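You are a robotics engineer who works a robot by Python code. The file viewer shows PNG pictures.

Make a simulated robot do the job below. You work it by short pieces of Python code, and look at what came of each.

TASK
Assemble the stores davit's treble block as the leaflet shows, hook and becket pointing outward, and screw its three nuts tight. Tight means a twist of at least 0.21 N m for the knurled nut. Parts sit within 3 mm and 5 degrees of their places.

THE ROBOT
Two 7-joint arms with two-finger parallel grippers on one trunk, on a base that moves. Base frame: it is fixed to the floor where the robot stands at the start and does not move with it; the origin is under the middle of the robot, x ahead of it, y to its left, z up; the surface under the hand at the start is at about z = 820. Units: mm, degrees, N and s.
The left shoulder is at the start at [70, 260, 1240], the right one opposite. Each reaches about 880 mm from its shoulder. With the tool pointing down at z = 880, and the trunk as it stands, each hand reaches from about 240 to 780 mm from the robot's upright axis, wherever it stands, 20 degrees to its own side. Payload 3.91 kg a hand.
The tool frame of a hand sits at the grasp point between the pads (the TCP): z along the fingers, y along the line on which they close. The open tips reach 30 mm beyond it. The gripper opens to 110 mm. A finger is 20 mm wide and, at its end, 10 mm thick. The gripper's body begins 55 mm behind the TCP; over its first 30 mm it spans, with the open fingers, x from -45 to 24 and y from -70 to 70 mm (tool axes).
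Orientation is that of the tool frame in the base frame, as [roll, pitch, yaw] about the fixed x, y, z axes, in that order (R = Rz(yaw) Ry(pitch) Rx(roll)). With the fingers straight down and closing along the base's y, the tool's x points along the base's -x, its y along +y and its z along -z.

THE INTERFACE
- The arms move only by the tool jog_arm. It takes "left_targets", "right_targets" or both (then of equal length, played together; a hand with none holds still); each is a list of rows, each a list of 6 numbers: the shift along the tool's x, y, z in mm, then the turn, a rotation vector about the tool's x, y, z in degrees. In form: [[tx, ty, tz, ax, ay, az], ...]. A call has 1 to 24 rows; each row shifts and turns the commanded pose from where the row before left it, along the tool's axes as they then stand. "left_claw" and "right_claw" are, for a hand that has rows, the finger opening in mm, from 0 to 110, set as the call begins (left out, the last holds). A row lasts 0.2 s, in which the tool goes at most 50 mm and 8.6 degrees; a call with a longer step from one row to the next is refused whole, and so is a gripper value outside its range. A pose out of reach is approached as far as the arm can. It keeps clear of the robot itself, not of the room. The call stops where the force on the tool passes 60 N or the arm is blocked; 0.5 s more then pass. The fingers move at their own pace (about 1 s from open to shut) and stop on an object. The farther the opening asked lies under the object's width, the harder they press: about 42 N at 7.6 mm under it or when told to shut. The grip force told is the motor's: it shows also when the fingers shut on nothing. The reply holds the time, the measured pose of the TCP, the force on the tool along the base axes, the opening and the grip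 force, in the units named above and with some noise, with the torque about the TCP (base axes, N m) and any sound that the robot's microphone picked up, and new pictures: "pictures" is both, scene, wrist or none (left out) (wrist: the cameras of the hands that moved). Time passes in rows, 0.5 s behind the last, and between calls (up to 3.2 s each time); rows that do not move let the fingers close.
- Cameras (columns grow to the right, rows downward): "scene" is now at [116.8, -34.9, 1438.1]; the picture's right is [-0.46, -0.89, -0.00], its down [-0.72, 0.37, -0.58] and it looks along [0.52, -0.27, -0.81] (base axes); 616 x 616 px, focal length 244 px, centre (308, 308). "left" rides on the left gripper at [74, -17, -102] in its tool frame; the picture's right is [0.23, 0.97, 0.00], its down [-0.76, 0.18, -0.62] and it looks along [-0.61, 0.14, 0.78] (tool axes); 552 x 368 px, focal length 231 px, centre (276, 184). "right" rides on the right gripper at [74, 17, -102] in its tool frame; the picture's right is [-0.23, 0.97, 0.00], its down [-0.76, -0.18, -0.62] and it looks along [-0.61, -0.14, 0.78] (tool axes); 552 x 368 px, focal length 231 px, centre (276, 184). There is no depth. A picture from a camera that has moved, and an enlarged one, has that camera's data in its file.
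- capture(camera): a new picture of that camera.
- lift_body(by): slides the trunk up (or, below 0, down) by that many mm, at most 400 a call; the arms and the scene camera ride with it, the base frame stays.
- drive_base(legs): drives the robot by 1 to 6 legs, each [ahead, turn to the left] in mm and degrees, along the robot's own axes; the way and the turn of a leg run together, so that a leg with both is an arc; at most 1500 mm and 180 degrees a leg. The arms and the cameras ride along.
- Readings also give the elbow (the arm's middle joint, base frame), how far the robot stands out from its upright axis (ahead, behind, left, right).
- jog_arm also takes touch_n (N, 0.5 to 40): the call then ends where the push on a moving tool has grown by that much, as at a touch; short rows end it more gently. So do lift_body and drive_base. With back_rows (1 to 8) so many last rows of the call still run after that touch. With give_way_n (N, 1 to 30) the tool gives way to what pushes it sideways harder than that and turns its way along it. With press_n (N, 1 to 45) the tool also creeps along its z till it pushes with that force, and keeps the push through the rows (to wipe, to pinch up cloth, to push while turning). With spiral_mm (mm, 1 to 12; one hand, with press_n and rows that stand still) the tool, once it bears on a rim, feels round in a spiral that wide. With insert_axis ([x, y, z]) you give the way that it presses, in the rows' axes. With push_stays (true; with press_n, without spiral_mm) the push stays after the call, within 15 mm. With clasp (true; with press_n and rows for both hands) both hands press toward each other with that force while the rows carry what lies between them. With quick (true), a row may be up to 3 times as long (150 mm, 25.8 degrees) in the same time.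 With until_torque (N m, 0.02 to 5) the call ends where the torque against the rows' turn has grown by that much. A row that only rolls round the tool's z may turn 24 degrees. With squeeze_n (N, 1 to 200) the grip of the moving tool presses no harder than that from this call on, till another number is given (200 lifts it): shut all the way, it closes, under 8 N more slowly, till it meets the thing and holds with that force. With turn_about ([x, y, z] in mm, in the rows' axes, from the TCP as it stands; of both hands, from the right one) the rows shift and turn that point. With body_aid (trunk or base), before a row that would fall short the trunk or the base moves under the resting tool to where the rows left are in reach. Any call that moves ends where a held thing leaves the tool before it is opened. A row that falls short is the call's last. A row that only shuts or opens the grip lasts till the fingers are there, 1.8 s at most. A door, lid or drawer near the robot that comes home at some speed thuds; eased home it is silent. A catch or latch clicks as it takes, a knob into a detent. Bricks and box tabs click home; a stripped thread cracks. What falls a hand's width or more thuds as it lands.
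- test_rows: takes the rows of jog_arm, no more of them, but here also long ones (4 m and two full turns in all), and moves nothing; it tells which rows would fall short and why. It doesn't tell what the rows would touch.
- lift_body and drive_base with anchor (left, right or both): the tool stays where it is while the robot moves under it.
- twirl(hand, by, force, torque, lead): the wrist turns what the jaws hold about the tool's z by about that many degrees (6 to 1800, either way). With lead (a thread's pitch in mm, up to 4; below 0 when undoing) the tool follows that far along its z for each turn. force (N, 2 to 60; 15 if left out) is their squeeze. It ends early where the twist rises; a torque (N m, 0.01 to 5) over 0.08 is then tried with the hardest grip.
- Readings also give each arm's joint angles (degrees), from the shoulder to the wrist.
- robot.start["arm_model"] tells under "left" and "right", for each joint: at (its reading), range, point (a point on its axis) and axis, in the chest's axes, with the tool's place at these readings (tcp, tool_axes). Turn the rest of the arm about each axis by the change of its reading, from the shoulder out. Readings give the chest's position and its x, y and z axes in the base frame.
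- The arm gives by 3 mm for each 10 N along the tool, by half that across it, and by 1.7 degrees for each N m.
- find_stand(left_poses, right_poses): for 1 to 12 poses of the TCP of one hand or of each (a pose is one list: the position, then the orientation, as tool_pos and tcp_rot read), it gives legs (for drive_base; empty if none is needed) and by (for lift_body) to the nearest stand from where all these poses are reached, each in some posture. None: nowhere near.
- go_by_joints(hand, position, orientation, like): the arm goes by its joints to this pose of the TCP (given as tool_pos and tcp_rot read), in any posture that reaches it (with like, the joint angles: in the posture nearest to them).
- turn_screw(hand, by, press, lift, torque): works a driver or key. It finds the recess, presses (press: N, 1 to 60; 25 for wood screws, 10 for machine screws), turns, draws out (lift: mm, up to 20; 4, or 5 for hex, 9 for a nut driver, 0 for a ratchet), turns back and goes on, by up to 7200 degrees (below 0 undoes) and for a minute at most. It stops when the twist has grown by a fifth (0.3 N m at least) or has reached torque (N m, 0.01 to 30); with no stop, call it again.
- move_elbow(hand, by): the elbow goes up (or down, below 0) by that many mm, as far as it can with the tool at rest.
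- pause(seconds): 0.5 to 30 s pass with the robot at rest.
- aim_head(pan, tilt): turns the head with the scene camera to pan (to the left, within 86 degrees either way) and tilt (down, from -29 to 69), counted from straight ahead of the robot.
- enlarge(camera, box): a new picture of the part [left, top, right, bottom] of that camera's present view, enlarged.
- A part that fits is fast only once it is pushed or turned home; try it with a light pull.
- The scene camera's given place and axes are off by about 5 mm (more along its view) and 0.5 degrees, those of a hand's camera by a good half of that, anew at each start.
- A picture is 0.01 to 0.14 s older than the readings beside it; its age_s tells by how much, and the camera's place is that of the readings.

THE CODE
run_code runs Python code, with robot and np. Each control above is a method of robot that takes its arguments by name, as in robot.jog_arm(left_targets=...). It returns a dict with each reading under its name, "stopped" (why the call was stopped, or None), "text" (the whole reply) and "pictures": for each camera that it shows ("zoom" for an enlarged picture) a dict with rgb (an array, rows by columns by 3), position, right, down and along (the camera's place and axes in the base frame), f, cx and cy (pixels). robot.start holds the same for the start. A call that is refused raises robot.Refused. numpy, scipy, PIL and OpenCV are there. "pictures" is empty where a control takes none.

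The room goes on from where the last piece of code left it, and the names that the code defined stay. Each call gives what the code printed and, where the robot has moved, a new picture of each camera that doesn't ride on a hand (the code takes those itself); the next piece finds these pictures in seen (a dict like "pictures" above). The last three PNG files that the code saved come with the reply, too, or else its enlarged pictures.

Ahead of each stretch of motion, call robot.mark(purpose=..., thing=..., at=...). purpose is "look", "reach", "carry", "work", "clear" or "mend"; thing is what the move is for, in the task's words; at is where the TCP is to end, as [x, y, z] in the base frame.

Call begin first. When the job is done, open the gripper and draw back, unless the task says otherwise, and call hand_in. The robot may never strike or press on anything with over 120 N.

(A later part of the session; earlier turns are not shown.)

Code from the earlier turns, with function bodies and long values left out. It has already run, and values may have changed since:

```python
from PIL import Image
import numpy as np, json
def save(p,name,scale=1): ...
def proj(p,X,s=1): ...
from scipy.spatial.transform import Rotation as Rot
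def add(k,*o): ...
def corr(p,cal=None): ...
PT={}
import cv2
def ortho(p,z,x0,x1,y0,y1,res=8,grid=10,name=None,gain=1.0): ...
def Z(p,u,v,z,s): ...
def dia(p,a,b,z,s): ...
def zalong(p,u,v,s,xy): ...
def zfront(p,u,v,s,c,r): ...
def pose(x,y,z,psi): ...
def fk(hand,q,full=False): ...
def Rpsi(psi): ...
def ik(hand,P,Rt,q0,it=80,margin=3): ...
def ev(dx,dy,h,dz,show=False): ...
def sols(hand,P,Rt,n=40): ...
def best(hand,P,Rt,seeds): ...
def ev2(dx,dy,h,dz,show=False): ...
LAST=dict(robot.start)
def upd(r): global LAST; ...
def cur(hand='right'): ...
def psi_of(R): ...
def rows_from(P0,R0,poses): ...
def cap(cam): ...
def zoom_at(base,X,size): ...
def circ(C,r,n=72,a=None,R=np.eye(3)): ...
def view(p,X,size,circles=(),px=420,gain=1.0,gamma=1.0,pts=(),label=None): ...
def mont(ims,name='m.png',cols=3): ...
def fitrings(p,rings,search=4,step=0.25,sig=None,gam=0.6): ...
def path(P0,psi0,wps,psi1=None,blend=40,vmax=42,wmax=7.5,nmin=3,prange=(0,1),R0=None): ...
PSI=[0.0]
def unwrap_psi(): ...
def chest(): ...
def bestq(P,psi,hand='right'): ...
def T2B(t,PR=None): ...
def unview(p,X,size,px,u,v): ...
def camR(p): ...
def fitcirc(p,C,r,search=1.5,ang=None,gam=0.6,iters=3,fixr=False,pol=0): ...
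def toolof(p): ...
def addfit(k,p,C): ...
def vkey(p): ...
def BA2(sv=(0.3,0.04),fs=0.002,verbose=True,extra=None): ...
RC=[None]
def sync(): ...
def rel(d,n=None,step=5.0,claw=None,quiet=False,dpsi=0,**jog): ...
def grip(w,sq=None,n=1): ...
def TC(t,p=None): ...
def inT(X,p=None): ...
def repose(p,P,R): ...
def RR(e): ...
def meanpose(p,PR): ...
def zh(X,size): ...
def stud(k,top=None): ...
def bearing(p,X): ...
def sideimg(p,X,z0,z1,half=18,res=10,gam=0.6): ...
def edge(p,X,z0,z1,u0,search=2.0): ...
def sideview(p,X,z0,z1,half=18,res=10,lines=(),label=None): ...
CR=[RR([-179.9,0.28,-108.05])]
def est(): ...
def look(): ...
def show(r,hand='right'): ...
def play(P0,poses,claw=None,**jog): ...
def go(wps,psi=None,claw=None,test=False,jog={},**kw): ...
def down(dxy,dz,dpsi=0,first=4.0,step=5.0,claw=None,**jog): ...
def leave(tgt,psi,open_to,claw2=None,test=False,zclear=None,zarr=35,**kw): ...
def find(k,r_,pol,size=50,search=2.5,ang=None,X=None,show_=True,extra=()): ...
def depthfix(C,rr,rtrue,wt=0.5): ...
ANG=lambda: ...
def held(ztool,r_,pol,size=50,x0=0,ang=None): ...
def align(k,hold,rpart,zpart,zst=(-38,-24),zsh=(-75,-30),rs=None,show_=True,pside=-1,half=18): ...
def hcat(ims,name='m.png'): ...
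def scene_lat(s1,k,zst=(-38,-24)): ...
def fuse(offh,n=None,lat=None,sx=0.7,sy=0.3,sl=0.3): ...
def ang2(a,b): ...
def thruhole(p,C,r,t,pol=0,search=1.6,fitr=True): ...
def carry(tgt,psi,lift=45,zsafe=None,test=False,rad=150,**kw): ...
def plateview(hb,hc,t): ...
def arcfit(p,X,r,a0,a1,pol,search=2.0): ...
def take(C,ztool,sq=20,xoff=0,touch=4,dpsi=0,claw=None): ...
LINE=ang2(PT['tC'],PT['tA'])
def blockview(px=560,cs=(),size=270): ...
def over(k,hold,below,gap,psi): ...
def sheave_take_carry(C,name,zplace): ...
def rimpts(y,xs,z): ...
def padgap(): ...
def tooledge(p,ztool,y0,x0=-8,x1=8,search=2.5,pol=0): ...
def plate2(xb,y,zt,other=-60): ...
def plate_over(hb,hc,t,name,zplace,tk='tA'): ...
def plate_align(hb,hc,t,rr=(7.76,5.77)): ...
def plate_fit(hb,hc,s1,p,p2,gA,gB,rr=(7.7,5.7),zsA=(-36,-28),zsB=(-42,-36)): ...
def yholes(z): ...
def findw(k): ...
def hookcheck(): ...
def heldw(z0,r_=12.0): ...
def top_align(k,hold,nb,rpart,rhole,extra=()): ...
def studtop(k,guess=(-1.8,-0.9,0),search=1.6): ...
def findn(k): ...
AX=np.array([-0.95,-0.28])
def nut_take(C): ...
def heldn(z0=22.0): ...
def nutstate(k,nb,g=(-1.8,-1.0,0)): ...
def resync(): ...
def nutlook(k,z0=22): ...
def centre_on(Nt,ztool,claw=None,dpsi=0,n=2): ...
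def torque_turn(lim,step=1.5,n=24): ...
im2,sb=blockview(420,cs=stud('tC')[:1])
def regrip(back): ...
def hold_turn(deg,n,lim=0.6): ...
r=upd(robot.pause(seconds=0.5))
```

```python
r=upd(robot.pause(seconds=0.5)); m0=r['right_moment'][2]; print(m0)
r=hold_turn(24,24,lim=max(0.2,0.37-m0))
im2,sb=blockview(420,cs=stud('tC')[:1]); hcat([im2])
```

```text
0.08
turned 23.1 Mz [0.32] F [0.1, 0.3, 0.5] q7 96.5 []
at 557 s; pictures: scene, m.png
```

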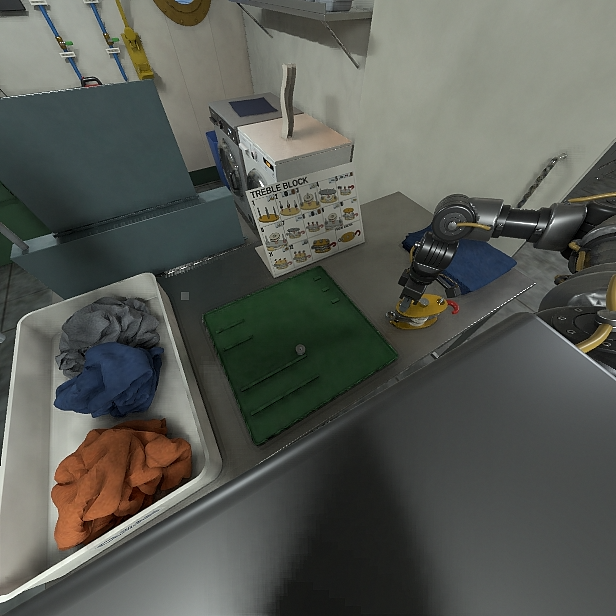

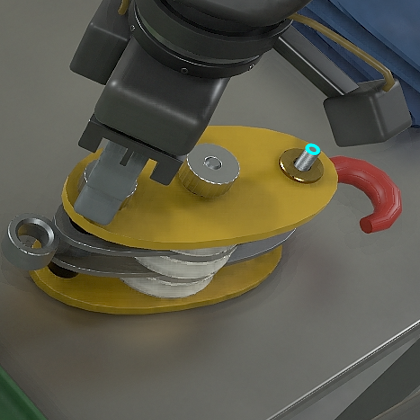

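```python
resync(); CR[0]=cur()[1]
x,y,z=PT['nut3']
robot.mark(purpose='reach',thing='third nut',at=[x,y,z+22])
leave([x,y,z+47],182.9,42,wmax=8.4,test=True)
r=leave([x,y,z+47],182.9,42,wmax=8.4)
C,rr,ok,im0=findn('nut3')
if ok>0.4 and abs(rr-14.17)<0.35 and np.abs(inT(C)[:2]).max()<5:
    r=nut_take(depthfix(C,rr,14.17,0.6))
    hold,hh,im=heldn(); 
    if 25<LAST['right_gripper_width']<30:
        robot.mark(purpose='carry',thing='third nut',at=[477.5,-602,941])
        r=carry(over('tC',hold,14,6,252),252,lift=40,wmax=8.3)
        look(); H=TC(hold); X=PT['tC']; sc=cap('scene'); s1=zoom_at(sc,X,80); n=bearing(s1,X)[1]
        dN,im1=studtop('tB'); offh=(H-X-dN)[:2]
        print('height',H[2]-X[2],'off',offh,'hand lat',offh@n,'pose lat',(H-X)[:2]@n)
        hcat([im,im1,sideview(s1,X,X[2]-22,X[2]+30,half=20,res=10)])
else: hcat([im0])
```

```text
psi 29.237672605730246 est [ 514.34 -489.56  933.3 ]
22 every row is in reach
t 562.7 | P [ 568.2 -160.9  882.2] [-179.8, 0.1, 2.0] | F [-0.3, 0.2, -0.4] M [0.0, 0.02, -0.04] | w 41.8 gf 0.0 | q [82, 21, -114, 110, -66, -16, -4] 
nut3 [-4.43 -0.17 47.19] 14.06164325150064 0.6444444444444445 [-4.46 -0.19 47.19] 4.4161708695309505 0.7
take [ -3.82  -0.08 -25.87]
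t 564.4 | P [ 564.2 -161.4  856.4] [-179.8, 0.0, 1.9] | F [0.3, 0.9, -0.1] M [-0.01, -0.02, 0.01] | w 41.8 gf 0.1 | q [79, 21, -115, 108, -64, -18, -7] 
t 565.5 | P [ 564.2 -161.8  856.3] [-179.8, 0.0, 1.9] | F [-0.5, -0.5, 0.5] M [0.02, 0.0, 0.0] | w 28.0 gf 24.5 | q [79, 21, -115, 108, -64, -18, -7] 
held [-1.42 -0.22 22.  ] 14.04 0.63 [-1.37 -0.09 22.  ] 4.42 0.56
t 569.3 | P [ 470.5 -600.6  958.4] [-179.8, -0.2, 71.1] | F [-0.1, -0.3, -0.3] M [0.01, -0.03, -0.01] | w 27.7 gf 23.9 | q [96, 89, -115, 104, -72, -4, -146] 
  top tB [-2.28 -1.67] [-2.16 -1.52] r 2.99 ok 0.94
height 21.83528935525692 off [-5.37  2.88] hand lat 4.0313240350731485 pose lat 6.582956472986293
at 569 s; pictures: scene, m.png
```

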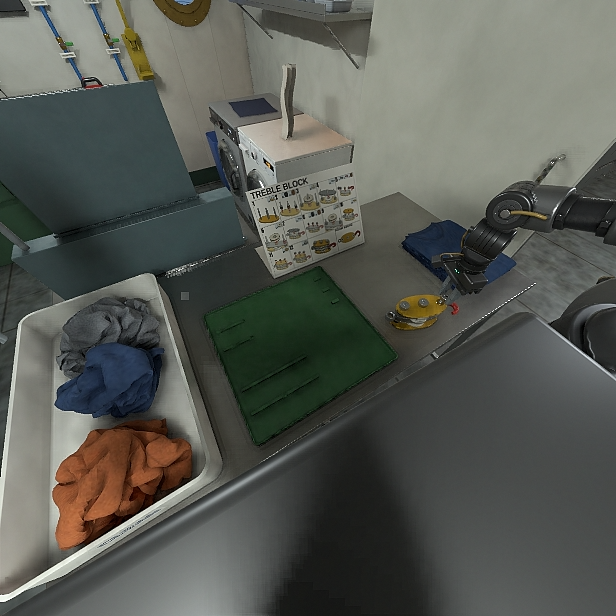

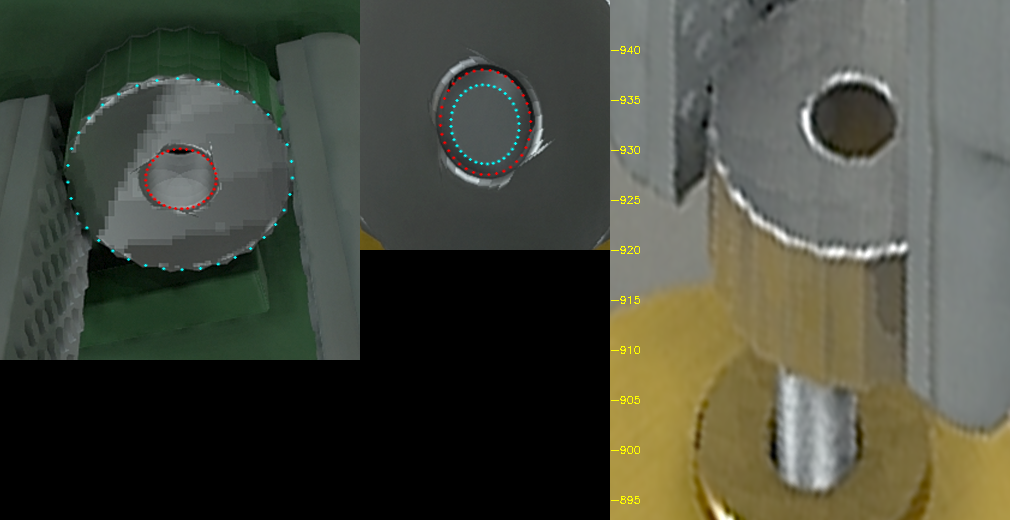

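```python
PSI[0]=251.1; CR[0]=Rpsi(251.1)
r=play(np.zeros(3),[(np.array([3.0,-1.9,-1.0]),CR[0]),(np.array([5.15,-3.1,-3.0]),CR[0])])
hold,hh,im=heldn(22.5)
look(); H=TC(hold); sc=cap('scene'); s1=zoom_at(sc,X,80)
dN,im1=studtop('tB'); offh=(H-X-dN)[:2]
print('height',H[2]-X[2],'off',offh,'hand lat',offh@n)
hcat([im,sideview(s1,X,X[2]-22,X[2]+30,half=20,res=10)])
```

```text
t 570.0 | P [ 476.1 -603.1  955.2] [-179.8, -0.2, 71.0] | F [-1.3, -0.5, -0.3] M [0.02, -0.02, 0.0] | w 27.7 gf 24.2 | q [96, 88, -115, 103, -71, -3, -146] 
held [-1.76 -0.28 22.5 ] 14.04 0.84 [-1.4  -0.21 22.5 ] 4.38 0.86
  top tB [-2.4  -2.15] [-2.21 -2.27] r 2.98 ok 0.91
height 17.785710581583317 off [-0.33 -0.09] hand lat 0.3392735554170644
at 570 s; pictures: scene, m.png
```

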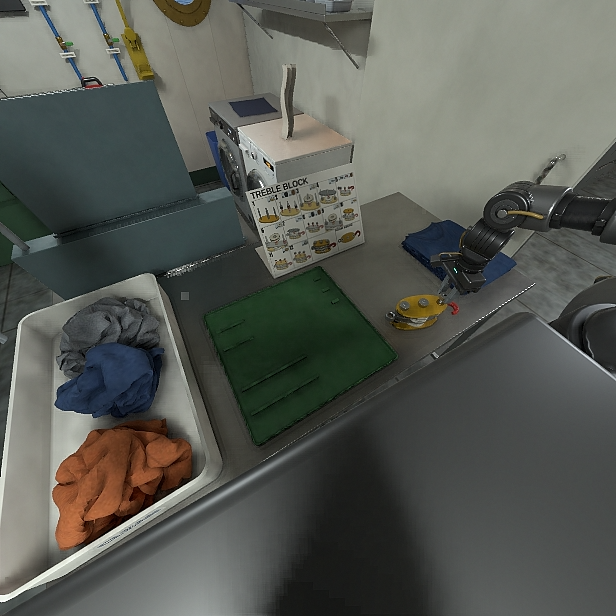

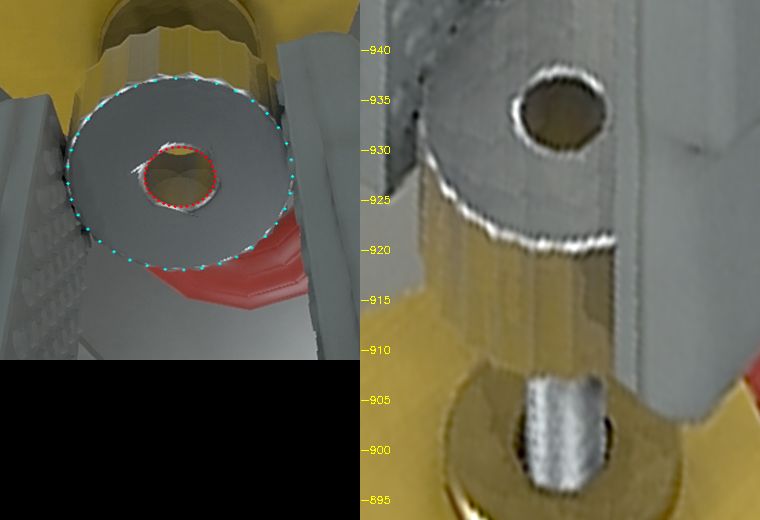

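```python
z0=est()[0][2]
r=down([-0.05,-0.5],17.5,first=2.5,step=2,touch_n=3); look(); trav=z0-est()[0][2]; print('travel',trav)
def stroke(deg,lim=0.25,step=20):
    n=int(np.ceil(deg/step)); q0=LAST['right_joint angles'][6]
    r=upd(robot.jog_arm(right_targets=[[0,0,0,0,0,deg/n]]*n,until_torque=lim)); show(r)
    return r,r['right_joint angles'][6]-q0
TOT=0
if 12<trav<17:
    robot.mark(purpose='work',thing='third nut, screw down',at=[477,-602,935])
    r,a=stroke(300); TOT+=a; print(TOT)
    resync(); ims=nutlook('tC',22.5); hcat(ims)
```

```text
t 572.3 | P [ 477.6 -600.8  941.3] [-179.8, -0.2, 71.0] | F [-0.1, 0.9, -3.1] M [0.0, -0.04, 0.02] | w 27.7 gf 23.4 | q [94, 87, -116, 102, -67, -4, -147] STOP: stopped in row 9 (right hand): the force on the tool changed by as much as was asked; the commanded pose now l
travel 15.245593009073218
t 575.8 | P [ 475.1 -601.7  939.8] [-179.9, -0.2, 130.9] | F [0.2, 1.0, -3.3] M [-0.04, 0.0, 0.03] | w 27.0 gf 25.4 | q [74, 87, -96, 102, -69, -5, 152] 
299.9
psi -49.10742864706252 est [ 475.27 -601.79  939.23]
nut in tool [-1.89 -0.3  22.5 ] 14.02 0.65 -> depth by size [-2.71 -0.48 23.82]
at 576 s; pictures: scene, m.png
```

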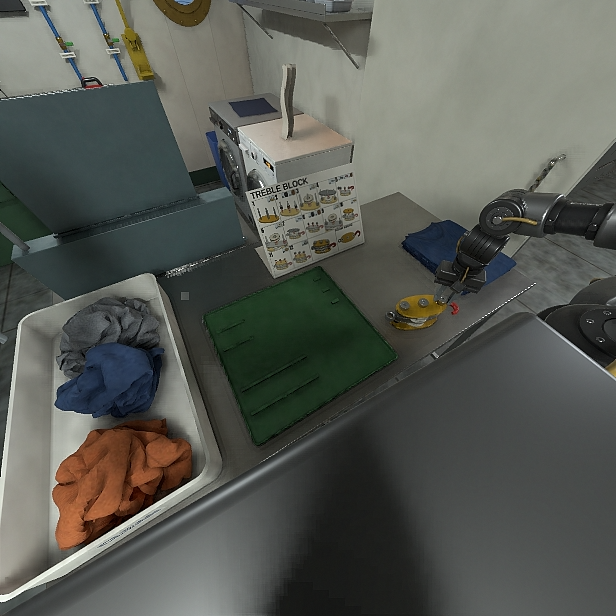

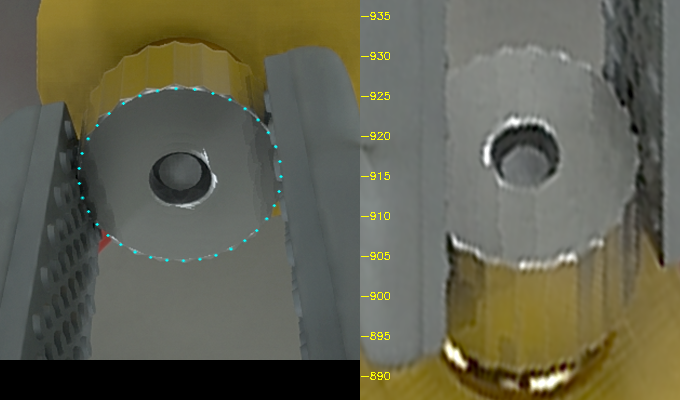

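```python
def regrip2(back,shift,sq=25):
    n=int(np.ceil(back/24))
    r=upd(robot.jog_arm(right_targets=[[0]*6,[float(shift[0]),float(shift[1]),float(shift[2]),0,0,-6]]+[[0,0,0,0,0,-(back-6)/n]]*n,right_claw=37))
    if r['stopped']: show(r)
    return grip(0,sq=sq)
sh=[-0.9,0,2.4]
for i in range(3):
    regrip2(312 if i==0 else 306,sh); sh=[0,0,1.05]
    r,a=stroke(306,lim=0.2); TOT+=a; print('total',TOT)
    if r['stopped'] or np.linalg.norm(r['right_wrist_force'])>8: break
resync(); ims=nutlook('tC',22); im2,sb=blockview(400,cs=stud('tA')[:1]); hcat(ims+[im2])
```

```text
t 580.8 | P [ 475.8 -602.7  937.3] [-179.9, 0.1, 83.2] | F [-1.5, 1.4, 0.1] M [-0.01, -0.03, 0.02] | w 28.1 gf 23.7 | q [63, 87, -84, 101, -69, -5, -160] 
t 584.5 | P [ 477.  -602.8  935.1] [-180.0, -0.2, 137.0] | F [-0.5, 1.5, -2.7] M [0.0, -0.01, 0.01] | w 28.1 gf 23.8 | q [50, 87, -70, 101, -70, -5, 146] 
total 605.9
t 589.8 | P [ 476.5 -602.3  936.9] [-180.0, 0.0, 83.4] | F [0.6, -0.8, 0.8] M [0.0, -0.02, 0.0] | w 27.5 gf 23.7 | q [44, 87, -65, 101, -70, -5, -160] 
t 593.6 | P [ 476.  -603.   937.3] [180.0, -0.2, 137.2] | F [1.0, 0.3, -1.1] M [-0.05, 0.0, 0.02] | w 27.0 gf 21.1 | q [34, 87, -54, 101, -71, -6, 145] 
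total 911.8
t 598.1 | P [ 476.1 -603.1  935.1] [179.9, 0.0, 83.3] | F [0.4, 1.4, 0.2] M [0.02, -0.02, -0.02] | w 28.0 gf 24.4 | q [33, 87, -53, 101, -70, -6, -160] 
t 601.9 | P [ 476.4 -603.   934.3] [179.9, 0.1, 137.4] | F [-0.8, 1.6, 0.1] M [0.04, 0.02, -0.03] | w 28.0 gf 23.7 | q [29, 86, -49, 101, -70, -6, 144] 
total 1217.4
psi -42.60977518253756 est [ 476.04 -603.34  934.23]
nut in tool [-1.75 -0.35 22.  ] 14.23 0.64 -> depth by size [-1.43 -0.28 21.49]
at 602 s; pictures: scene, m.png
```

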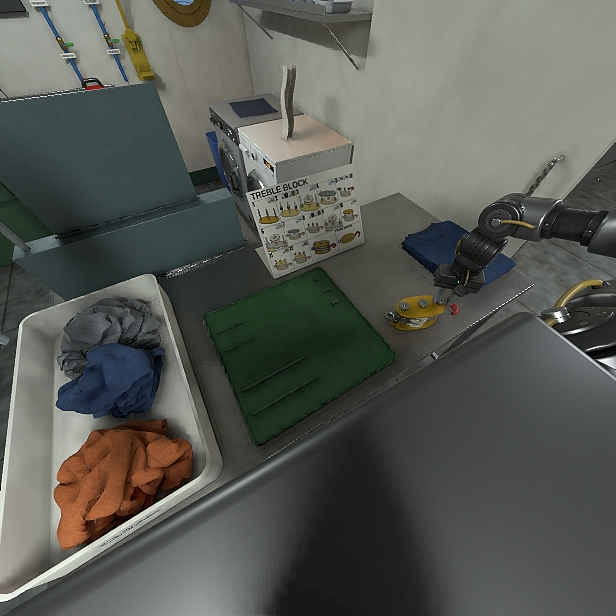

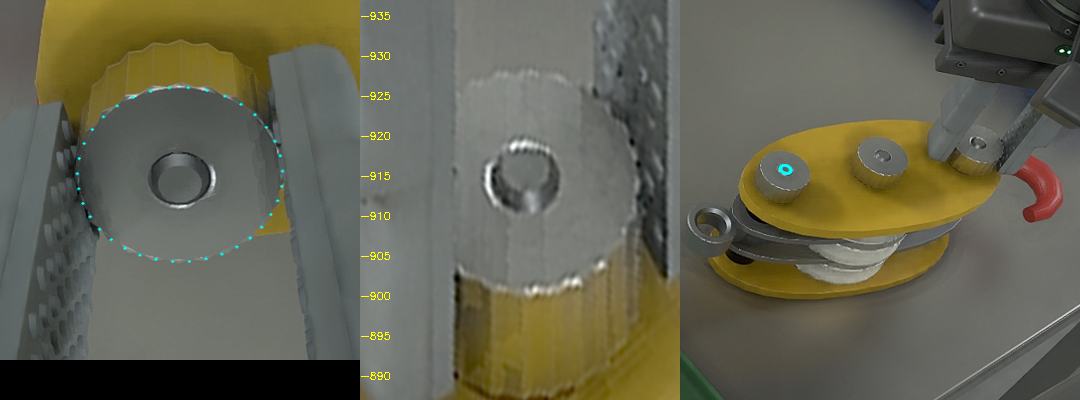

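```python
robot.mark(purpose='work',thing='third nut, tighten',at=[477,-602,934])
regrip2(300,[-0.3,0,0.4],sq=200); m0=LAST['right_moment'][2]
r,a=stroke(264,lim=0.26,step=11); TOT+=a; print('total',TOT,a,m0)
```

```text
t 606.1 | P [ 475.9 -603.2  935.2] [-180.0, 0.1, 77.6] | F [-1.1, 0.4, 1.7] M [0.0, 0.03, 0.01] | w 26.7 gf 42.3 | q [30, 86, -50, 100, -71, -6, -155] 
t 613.6 | P [ 477.2 -602.5  934.9] [-179.7, 0.0, 174.1] | F [0.0, 0.9, 0.3] M [-0.02, -0.03, 0.17] | w 26.7 gf 42.2 | q [23, 86, -42, 100, -71, -7, 108] 
total 1480.8000000000002 263.4 0.01
at 614 s; pictures: scene
```

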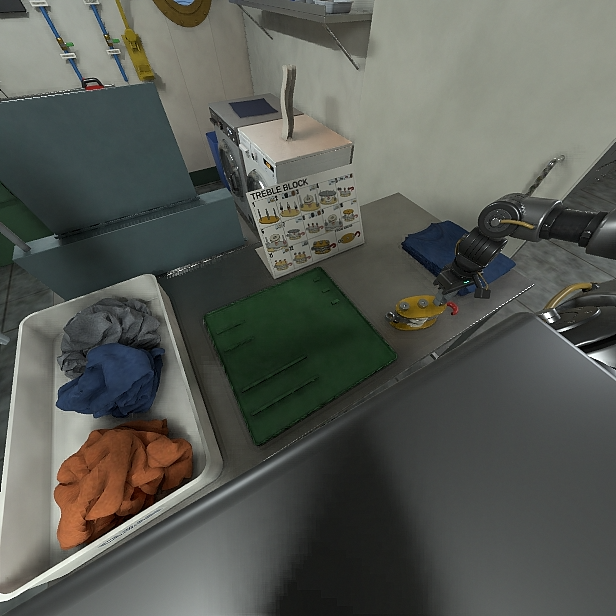

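```python
r=hold_turn(54,24,lim=0.33); TOT+=54
```

```text
turned 54.0 Mz [0.18] F [-0.9, -0.1, -0.3] q7 161.8 []
at 619 s; pictures: scene
```

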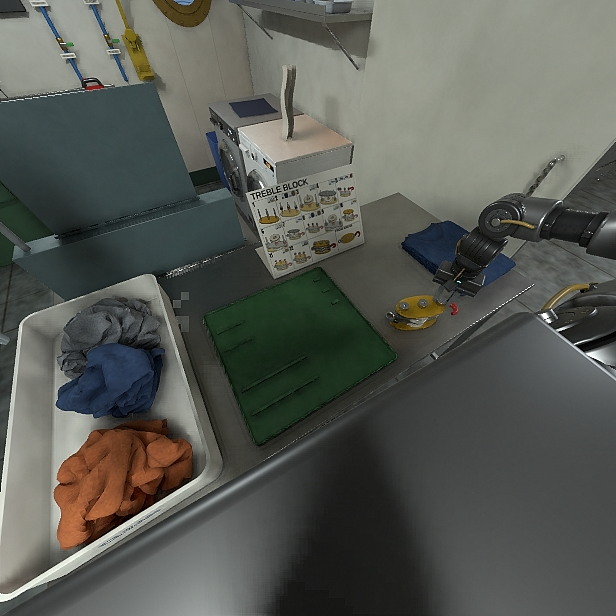

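```python
regrip2(174,[0,0,0.2],sq=200); m0=LAST['right_moment'][2]
r=hold_turn(84,24,lim=0.33)
im2,sb=blockview(400,cs=stud('tA')[:1]); hcat([im2])
```

```text
t 622.7 | P [ 476.4 -603.8  935.4] [179.8, 0.0, -66.4] | F [-1.6, -1.2, 1.3] M [-0.01, 0.02, 0.06] | w 27.4 gf 42.5 | q [23, 85, -42, 100, -72, -7, -11] 
turned 15.6 Mz [-0.09] F [-1.0, 1.5, 1.1] q7 4.0 ['stopped in row 7 (right hand): the torque grew by the amount asked; the commanded pose is now the measured one']
at 625 s; pictures: scene, m.png
```

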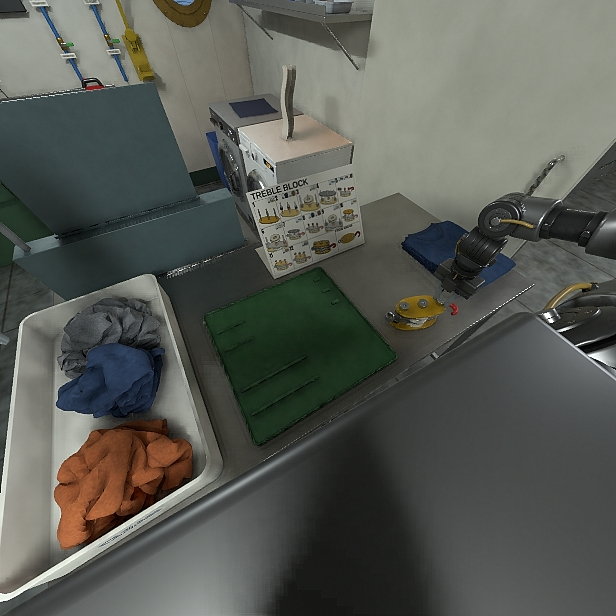

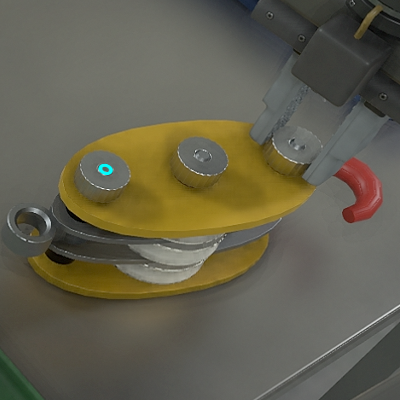

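```python
r=hold_turn(16,16,lim=0.52)
```

```text
turned 16.0 Mz [0.15] F [0.2, -0.4, 0.3] q7 19.8 []
at 630 s; pictures: scene
```

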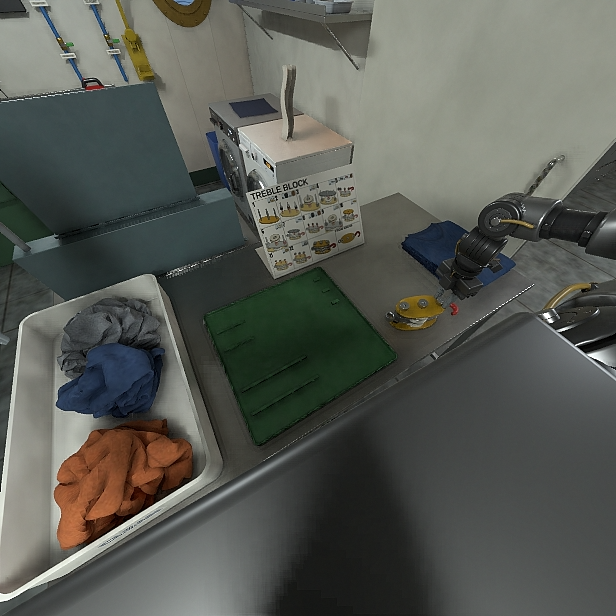

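```python
def knurl():
    look(); X=TC([-1.2,-0.3,21.6]); p=zh(X,45); return view(p,X,36,px=330,gamma=0.7)
ims=[knurl()]
r=hold_turn(37,24,lim=0.5); ims.append(knurl())
if r['right_moment'][2]<0.3 and not r['stopped']:
    r=hold_turn(37,24,lim=0.45); ims.append(knurl())
hcat(ims)
```

```text
turned 36.5 Mz [0.16] F [-0.2, 0.9, -0.4] q7 56.6 []
turned 16.3 Mz [0.09] F [-1.0, 1.5, -0.2] q7 72.7 ['stopped in row 12 (right hand): the torque grew by the amount asked; the commanded pose is now the measured one']
at 639 s; pictures: scene, m.png
```

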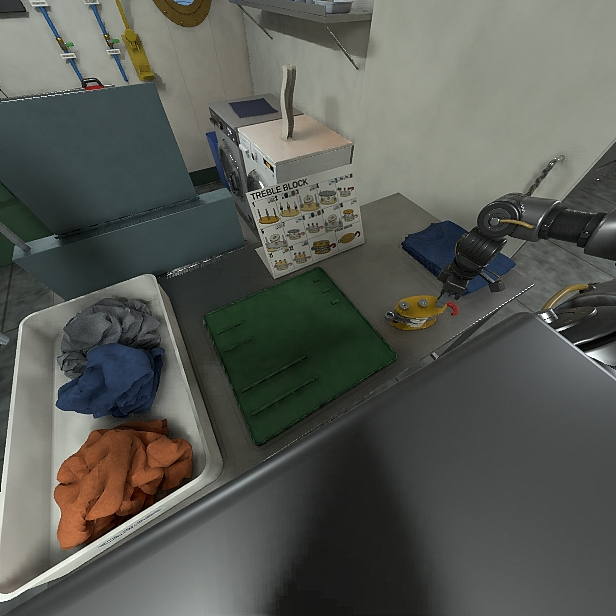

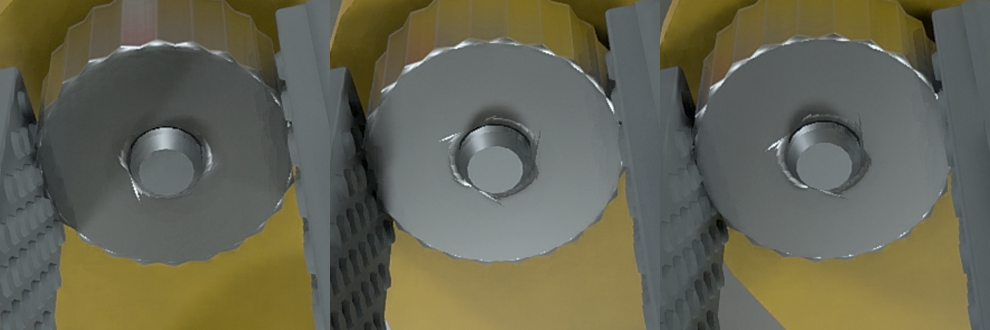

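```python
look(); X=TC([-1.2,-0.3,21.6]); pk=zh(X,45); q=corr(pk)
Cn,rn,ok=fitcirc(pk,X,14.1,pol=0,search=1.2,ang=np.radians(np.r_[np.linspace(-70,70,60),np.linspace(110,250,50)]+psi_of(est()[1]))); print(inT(Cn),rn)
c=proj(q,X); s=330/(36*q['f']/((X-q['position'])@q['along'])); Rt=est()[1]
def polar(im,r0,r1,dz=0):
    a=np.radians(np.arange(0,360,0.4)); rs=np.linspace(r1,r0,60)
    P=Cn+[0,0,dz]+rs[:,None,None]*(np.cos(a)[:,None]*Rt[:,0]+np.sin(a)[:,None]*Rt[:,1])[None]
    uv=((proj(q,P)-c)*s+165-0.5).astype(np.float32); return cv2.remap(im,uv[...,0],uv[...,1],cv2.INTER_CUBIC)
rows=[np.clip(polar(i,3.5,7).astype(float)*1.3,0,255).astype(np.uint8) for i in ims]+[np.clip(polar(i,13,16.5).astype(float)*1.3,0,255).astype(np.uint8) for i in ims]
Image.fromarray(np.concatenate([np.pad(x,((0,4),(0,0),(0,0))) for x in rows])).resize((1350,576)).save('m.png')
```

```text
[ 0.1  -0.2  21.61] 14.03208593878688
at 639 s; pictures: m.png
```

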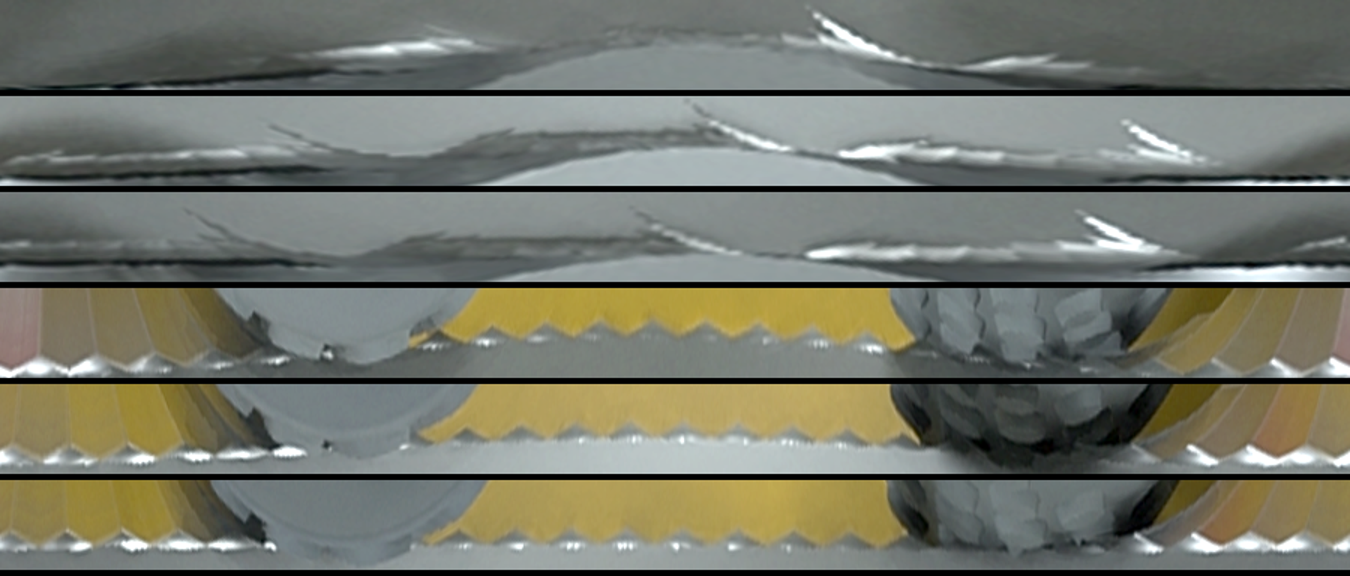

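```python
for i in range(4):
    r=hold_turn(1.2,1,lim=0.7)
    if r['right_moment'][2]>0.3: break
```

```text
turned 0.0 Mz [0.49] F [-0.3, 0.8, -0.3] q7 72.7 []
at 640 s; pictures: scene
```

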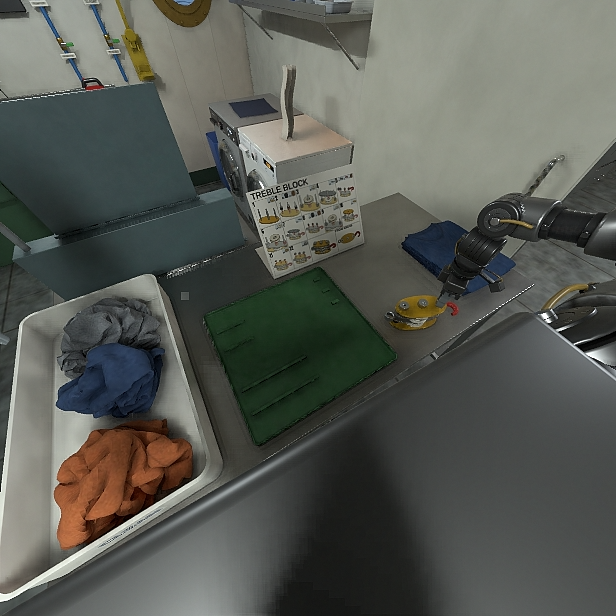

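```python
resync(); PSI[0]-=1.2; CR[0]=Rot.from_euler('z',-1.2,degrees=True).as_matrix()@est()[1]
P=est()[0]; u_=np.array([np.cos(np.radians(LINE)),np.sin(np.radians(LINE)),0]); tg=P+60*u_; tg[2]=P[2]+20
robot.mark(purpose='reach',thing='middle nut, check tightness',at=[float(tg[0]),float(tg[1]),935])
poses=path(P,PSI[0],[P+[0,0,30],tg+[0,0,10],tg],72,blend=[8,8],vmax=25,prange=(0.2,0.9))
print(robot.test_rows(right_targets=rows_from(P,CR[0],[(P,CR[0])]+poses))['text'])
r=play(P,[(P,CR[0])]+poses,38); PSI[0]=72
ims=nutlook('tB',41.5); hcat(ims)
```

```text
psi 29.208248943262504 est [ 476.48 -601.62  934.97]
every row is in reach
t 642.4 | P [ 494.  -545.3  955.5] [-179.7, 0.2, -107.7] | F [0.0, -0.6, 0.3] M [-0.02, -0.01, -0.03] | w 37.7 gf 0.0 | q [33, 81, -44, 110, -81, -10, 42] 
nut in tool [-0.13 -1.68 41.51] 14.21 0.72 -> depth by size [ 0.09 -1.62 41.08]
at 642 s; pictures: scene, m.png
```

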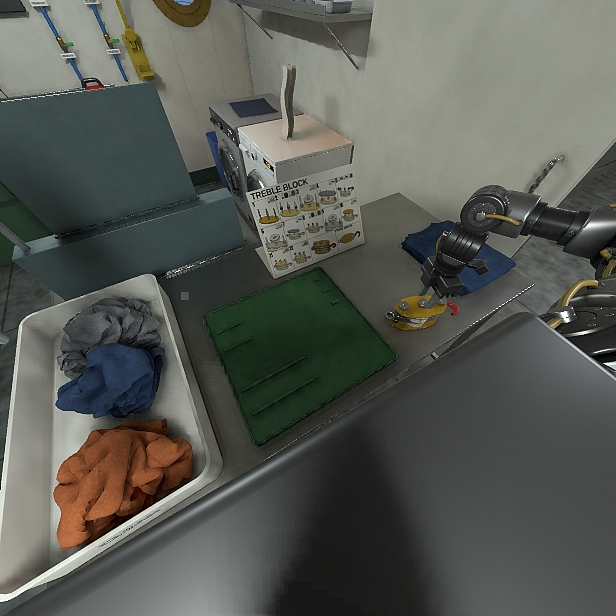

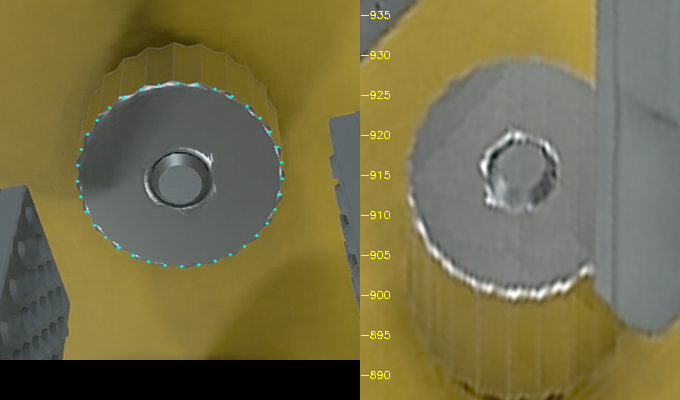

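```python
d=TC([0.0,-1.65,41.3])-TC([AX[0],AX[1],21.3])
r=down(d[:2],-d[2],first=4,touch_n=5)
robot.mark(purpose='work',thing='middle nut, check tightness',at=[496,-545,935])
r=grip(0,sq=200); ims=[knurl()]
for i in range(5):
    r=hold_turn(1.2,1,lim=0.7)
    if r['right_moment'][2]>0.3: break
ims.append(knurl()); hcat(ims)
```

```text
t 643.7 | P [ 495.4 -546.5  934.6] [-179.7, 0.2, -107.8] | F [-0.8, -0.3, 1.3] M [0.02, 0.0, -0.02] | w 37.7 gf 0.0 | q [35, 81, -50, 108, -78, -11, 40] 
t 644.5 | P [ 495.2 -546.6  934.5] [-179.7, 0.2, -107.9] | F [-0.2, 0.3, 0.1] M [-0.03, 0.04, -0.04] | w 27.0 gf 41.7 | q [35, 81, -50, 108, -78, -11, 40] 
turned 0.9 Mz [0.07] F [-0.3, -0.6, 0.2] q7 41.8 []
turned 1.1 Mz [0.13] F [0.6, -0.7, -0.6] q7 42.9 []
turned 1.2 Mz [0.27] F [-0.5, 0.5, 0.1] q7 44.0 []
turned 0.8 Mz [0.39] F [-0.7, 0.5, 0.2] q7 44.9 []
at 646 s; pictures: scene, m.png
```

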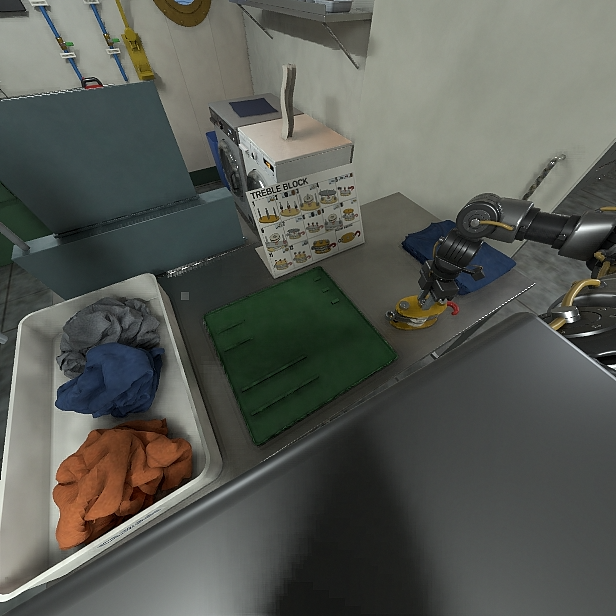

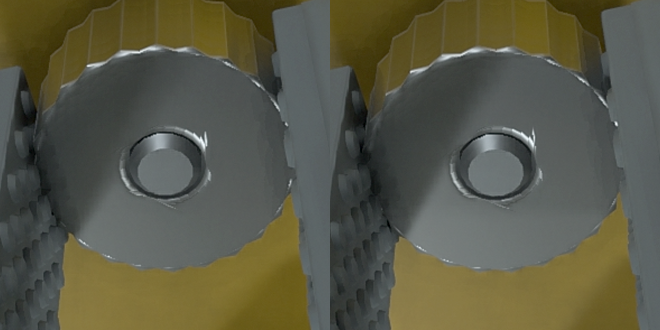

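```python
resync(); CR[0]=Rot.from_euler('z',-0.8,degrees=True).as_matrix()@est()[1]; PSI[0]-=0.8
P=est()[0]; tg=np.array([540,-640,1040.])
robot.mark(purpose='clear',thing='treble block',at=[float(v) for v in tg])
poses=path(P,PSI[0],[P+[0,0,55],tg],72,blend=[25],vmax=35,prange=(0.3,0.9))
t=robot.test_rows(right_targets=rows_from(P,CR[0],[(P,CR[0])]+poses))['text']; print(t)
if t.startswith('every'):
    r=play(P,[(P,CR[0])]+poses,60); PSI[0]=72
    look(); ph,Xh,O,u,v=hookcheck()
    im2,sb=blockview(700,cs=stud('tA')[:1]+stud('tB')[:1]+stud('tC')[:1]); Image.fromarray(im2).save('b.png')
    save(RC[0],'R.png',1.6)
```

```text
psi 68.04646200991283 est [ 494.66 -547.09  934.72]
every row is in reach
t 649.0 | P [ 540.3 -640.2 1039.7] [179.8, -0.1, -108.0] | F [0.3, -0.4, 0.2] M [-0.03, -0.03, -0.01] | w 59.6 gf 0.1 | q [105, 80, -111, 87, -84, 2, 24] 
eye [1.26 1.18 0.  ] 12.782568580790784 0.6 [-0.1   1.13  0.  ] 10.89381948737126 0.35555555555555557 angle off -1.4913474196592063 0.8093457177077568
at 649 s; pictures: scene, m.png, b.png, R.png
```

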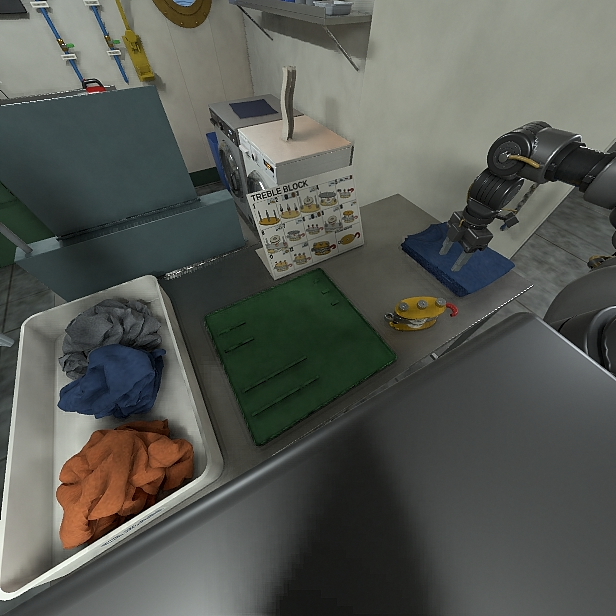

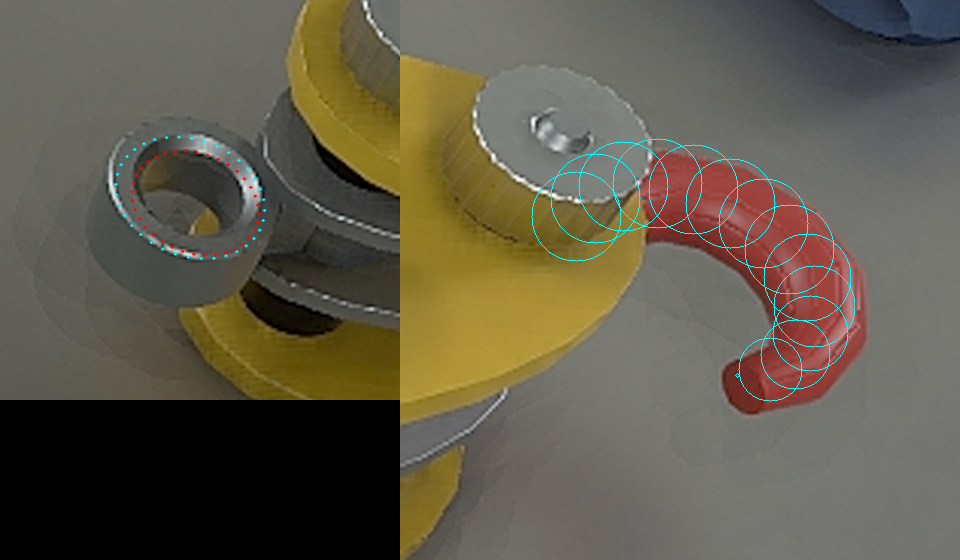

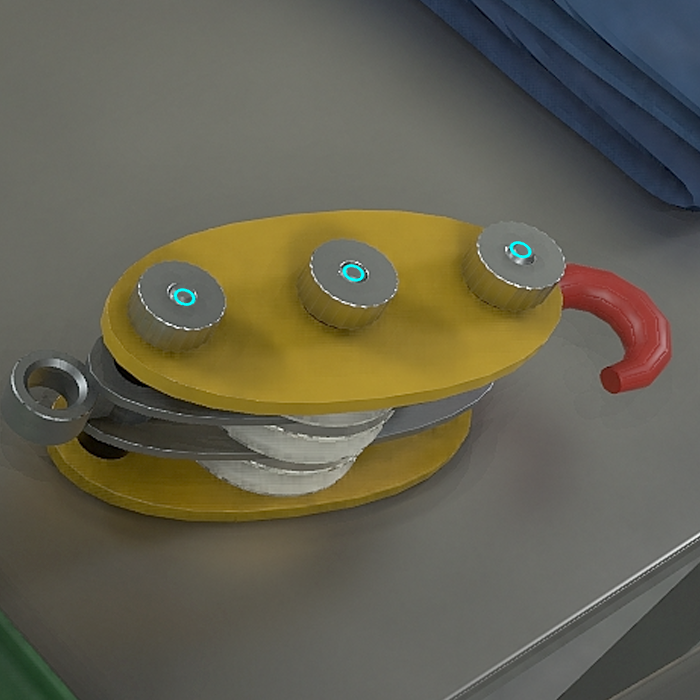

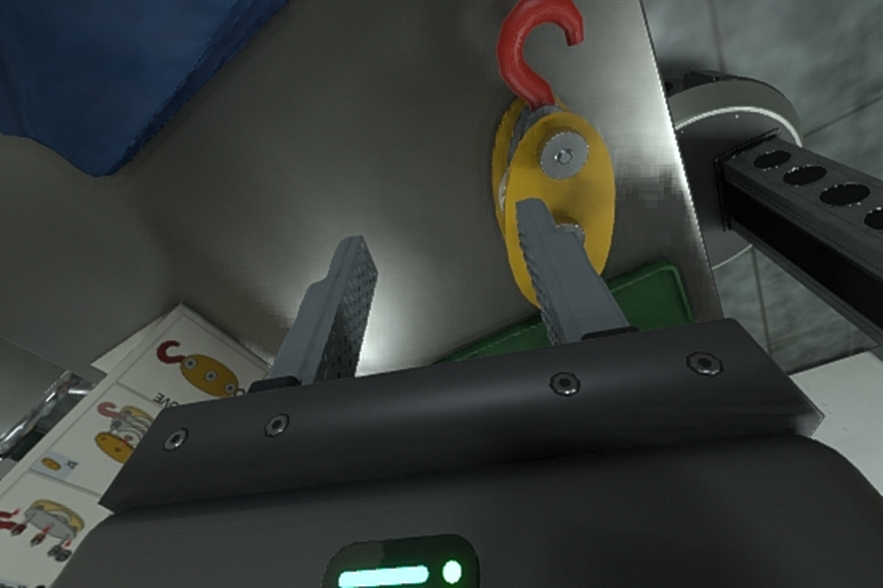

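```python
sc=cap('scene'); N={}
for k in('tA','tB','tC'):
    X=PT[k]-[0,0,0.6]; p=zoom_at(sc,X,60); b,s=fitrings(p,[(X,14.1),(X,4.6)],search=3); C,rr,ok=fitcirc(p,X+b,14.1,pol=0,search=0.8); N[k]=C; print(k,C-PT[k],rr,ok)
L2=ang2(N['tC'],N['tA']); print('line',L2,'was',LINE)
u=np.array([np.cos(np.radians(L2)),np.sin(np.radians(L2)),0]); v=np.array([-u[1],u[0],0])
E=N['tA']+u*30.3; E[2]=866.3; pe=zoom_at(sc,E,70); b,s=fitrings(pe,[(E,14.5),(E,10.9)],search=4); Ci,ri,ok=fitcirc(pe,E+b,10.9,pol=0,search=0.8)
print('becket angle',ang2(N['tA'],Ci)-L2,np.linalg.norm((Ci-N['tA'])[:2]),ri,ok)
# hook from the hand camera, nearly from above
look(); X=N['tC'].copy(); p=zh(X,50); b,s=fitrings(p,[(X,14.1),(X,4.6)],search=3); Ch,rr,ok=fitcirc(p,X+b,14.1,pol=0,search=0.8); print(Ch-X,rr,ok)
O=np.array([Ch[0],Ch[1],857.8]); pz=zh(O-u*45,120); q=corr(pz); res=8
aa,bb=np.meshgrid(np.arange(-10,95,1/res),np.arange(40,-40,-1/res)); G=O-aa[...,None]*u-bb[...,None]*v; uv=proj(q,G).astype(np.float32)-0.5
im=np.clip(cv2.remap(np.asarray(pz['rgb']).astype(np.uint8),uv[...,0],uv[...,1],cv2.INTER_CUBIC)*1.6,0,255).astype(np.uint8)
cv2.line(im,(0,40*res),(105*res,40*res),(0,255,255),1)
for a_,b_ in[(81,0),(52.5,30),(49.9,-20.6),(51,12.6),(64,0)]: cv2.drawMarker(im,(int((a_+10)*res),int((40-b_)*res)),(255,255,0),0,14,2)
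hcat([im,view(pe,E,60,[(Ci,ri)],px=360,gamma=0.7)])
```

```text
tA [ 1.33 -0.11 -0.6 ] 14.312688159046006 0.6888888888888889
tB [ 0.15 -0.69 -0.6 ] 14.373562585000089 0.7111111111111111
tC [-1.52  1.   -0.6 ] 14.381853006064505 0.6888888888888889
line 70.41019606132768 was 71.87291099761812
becket angle -0.8008410323635076 29.996793368559707 10.962776306539242 0.7888888888888889
[-0.97 -1.82  0.  ] 13.892624511909354 0.8333333333333334
at 649 s; pictures: m.png
```

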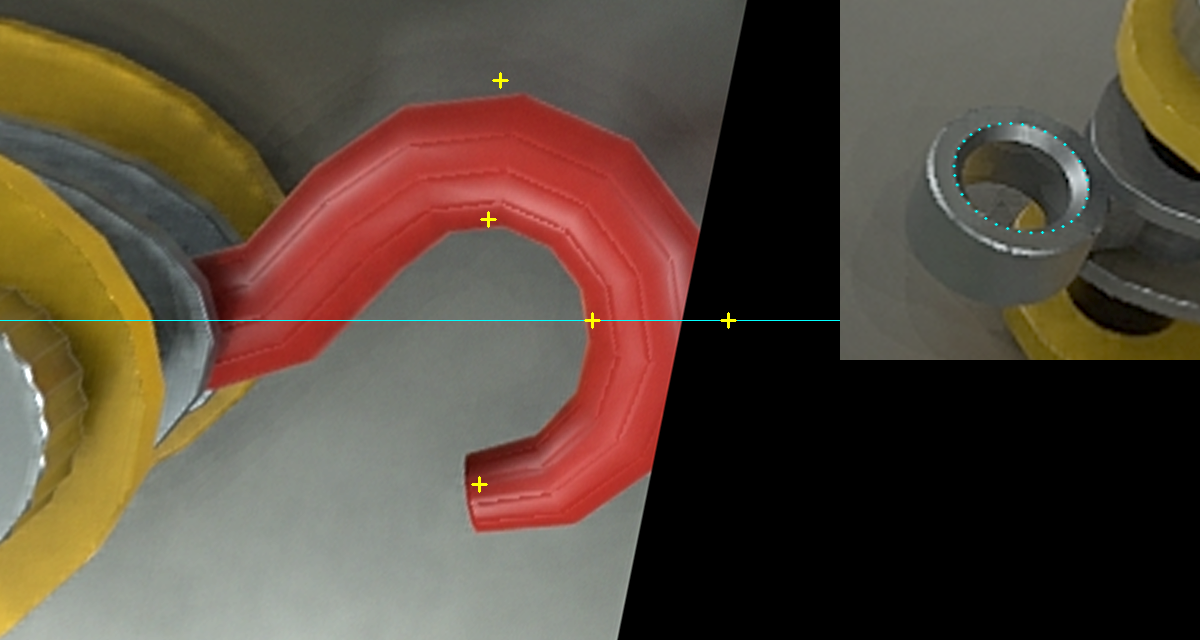

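Request:
hand_in()

```text
Handed in.
```

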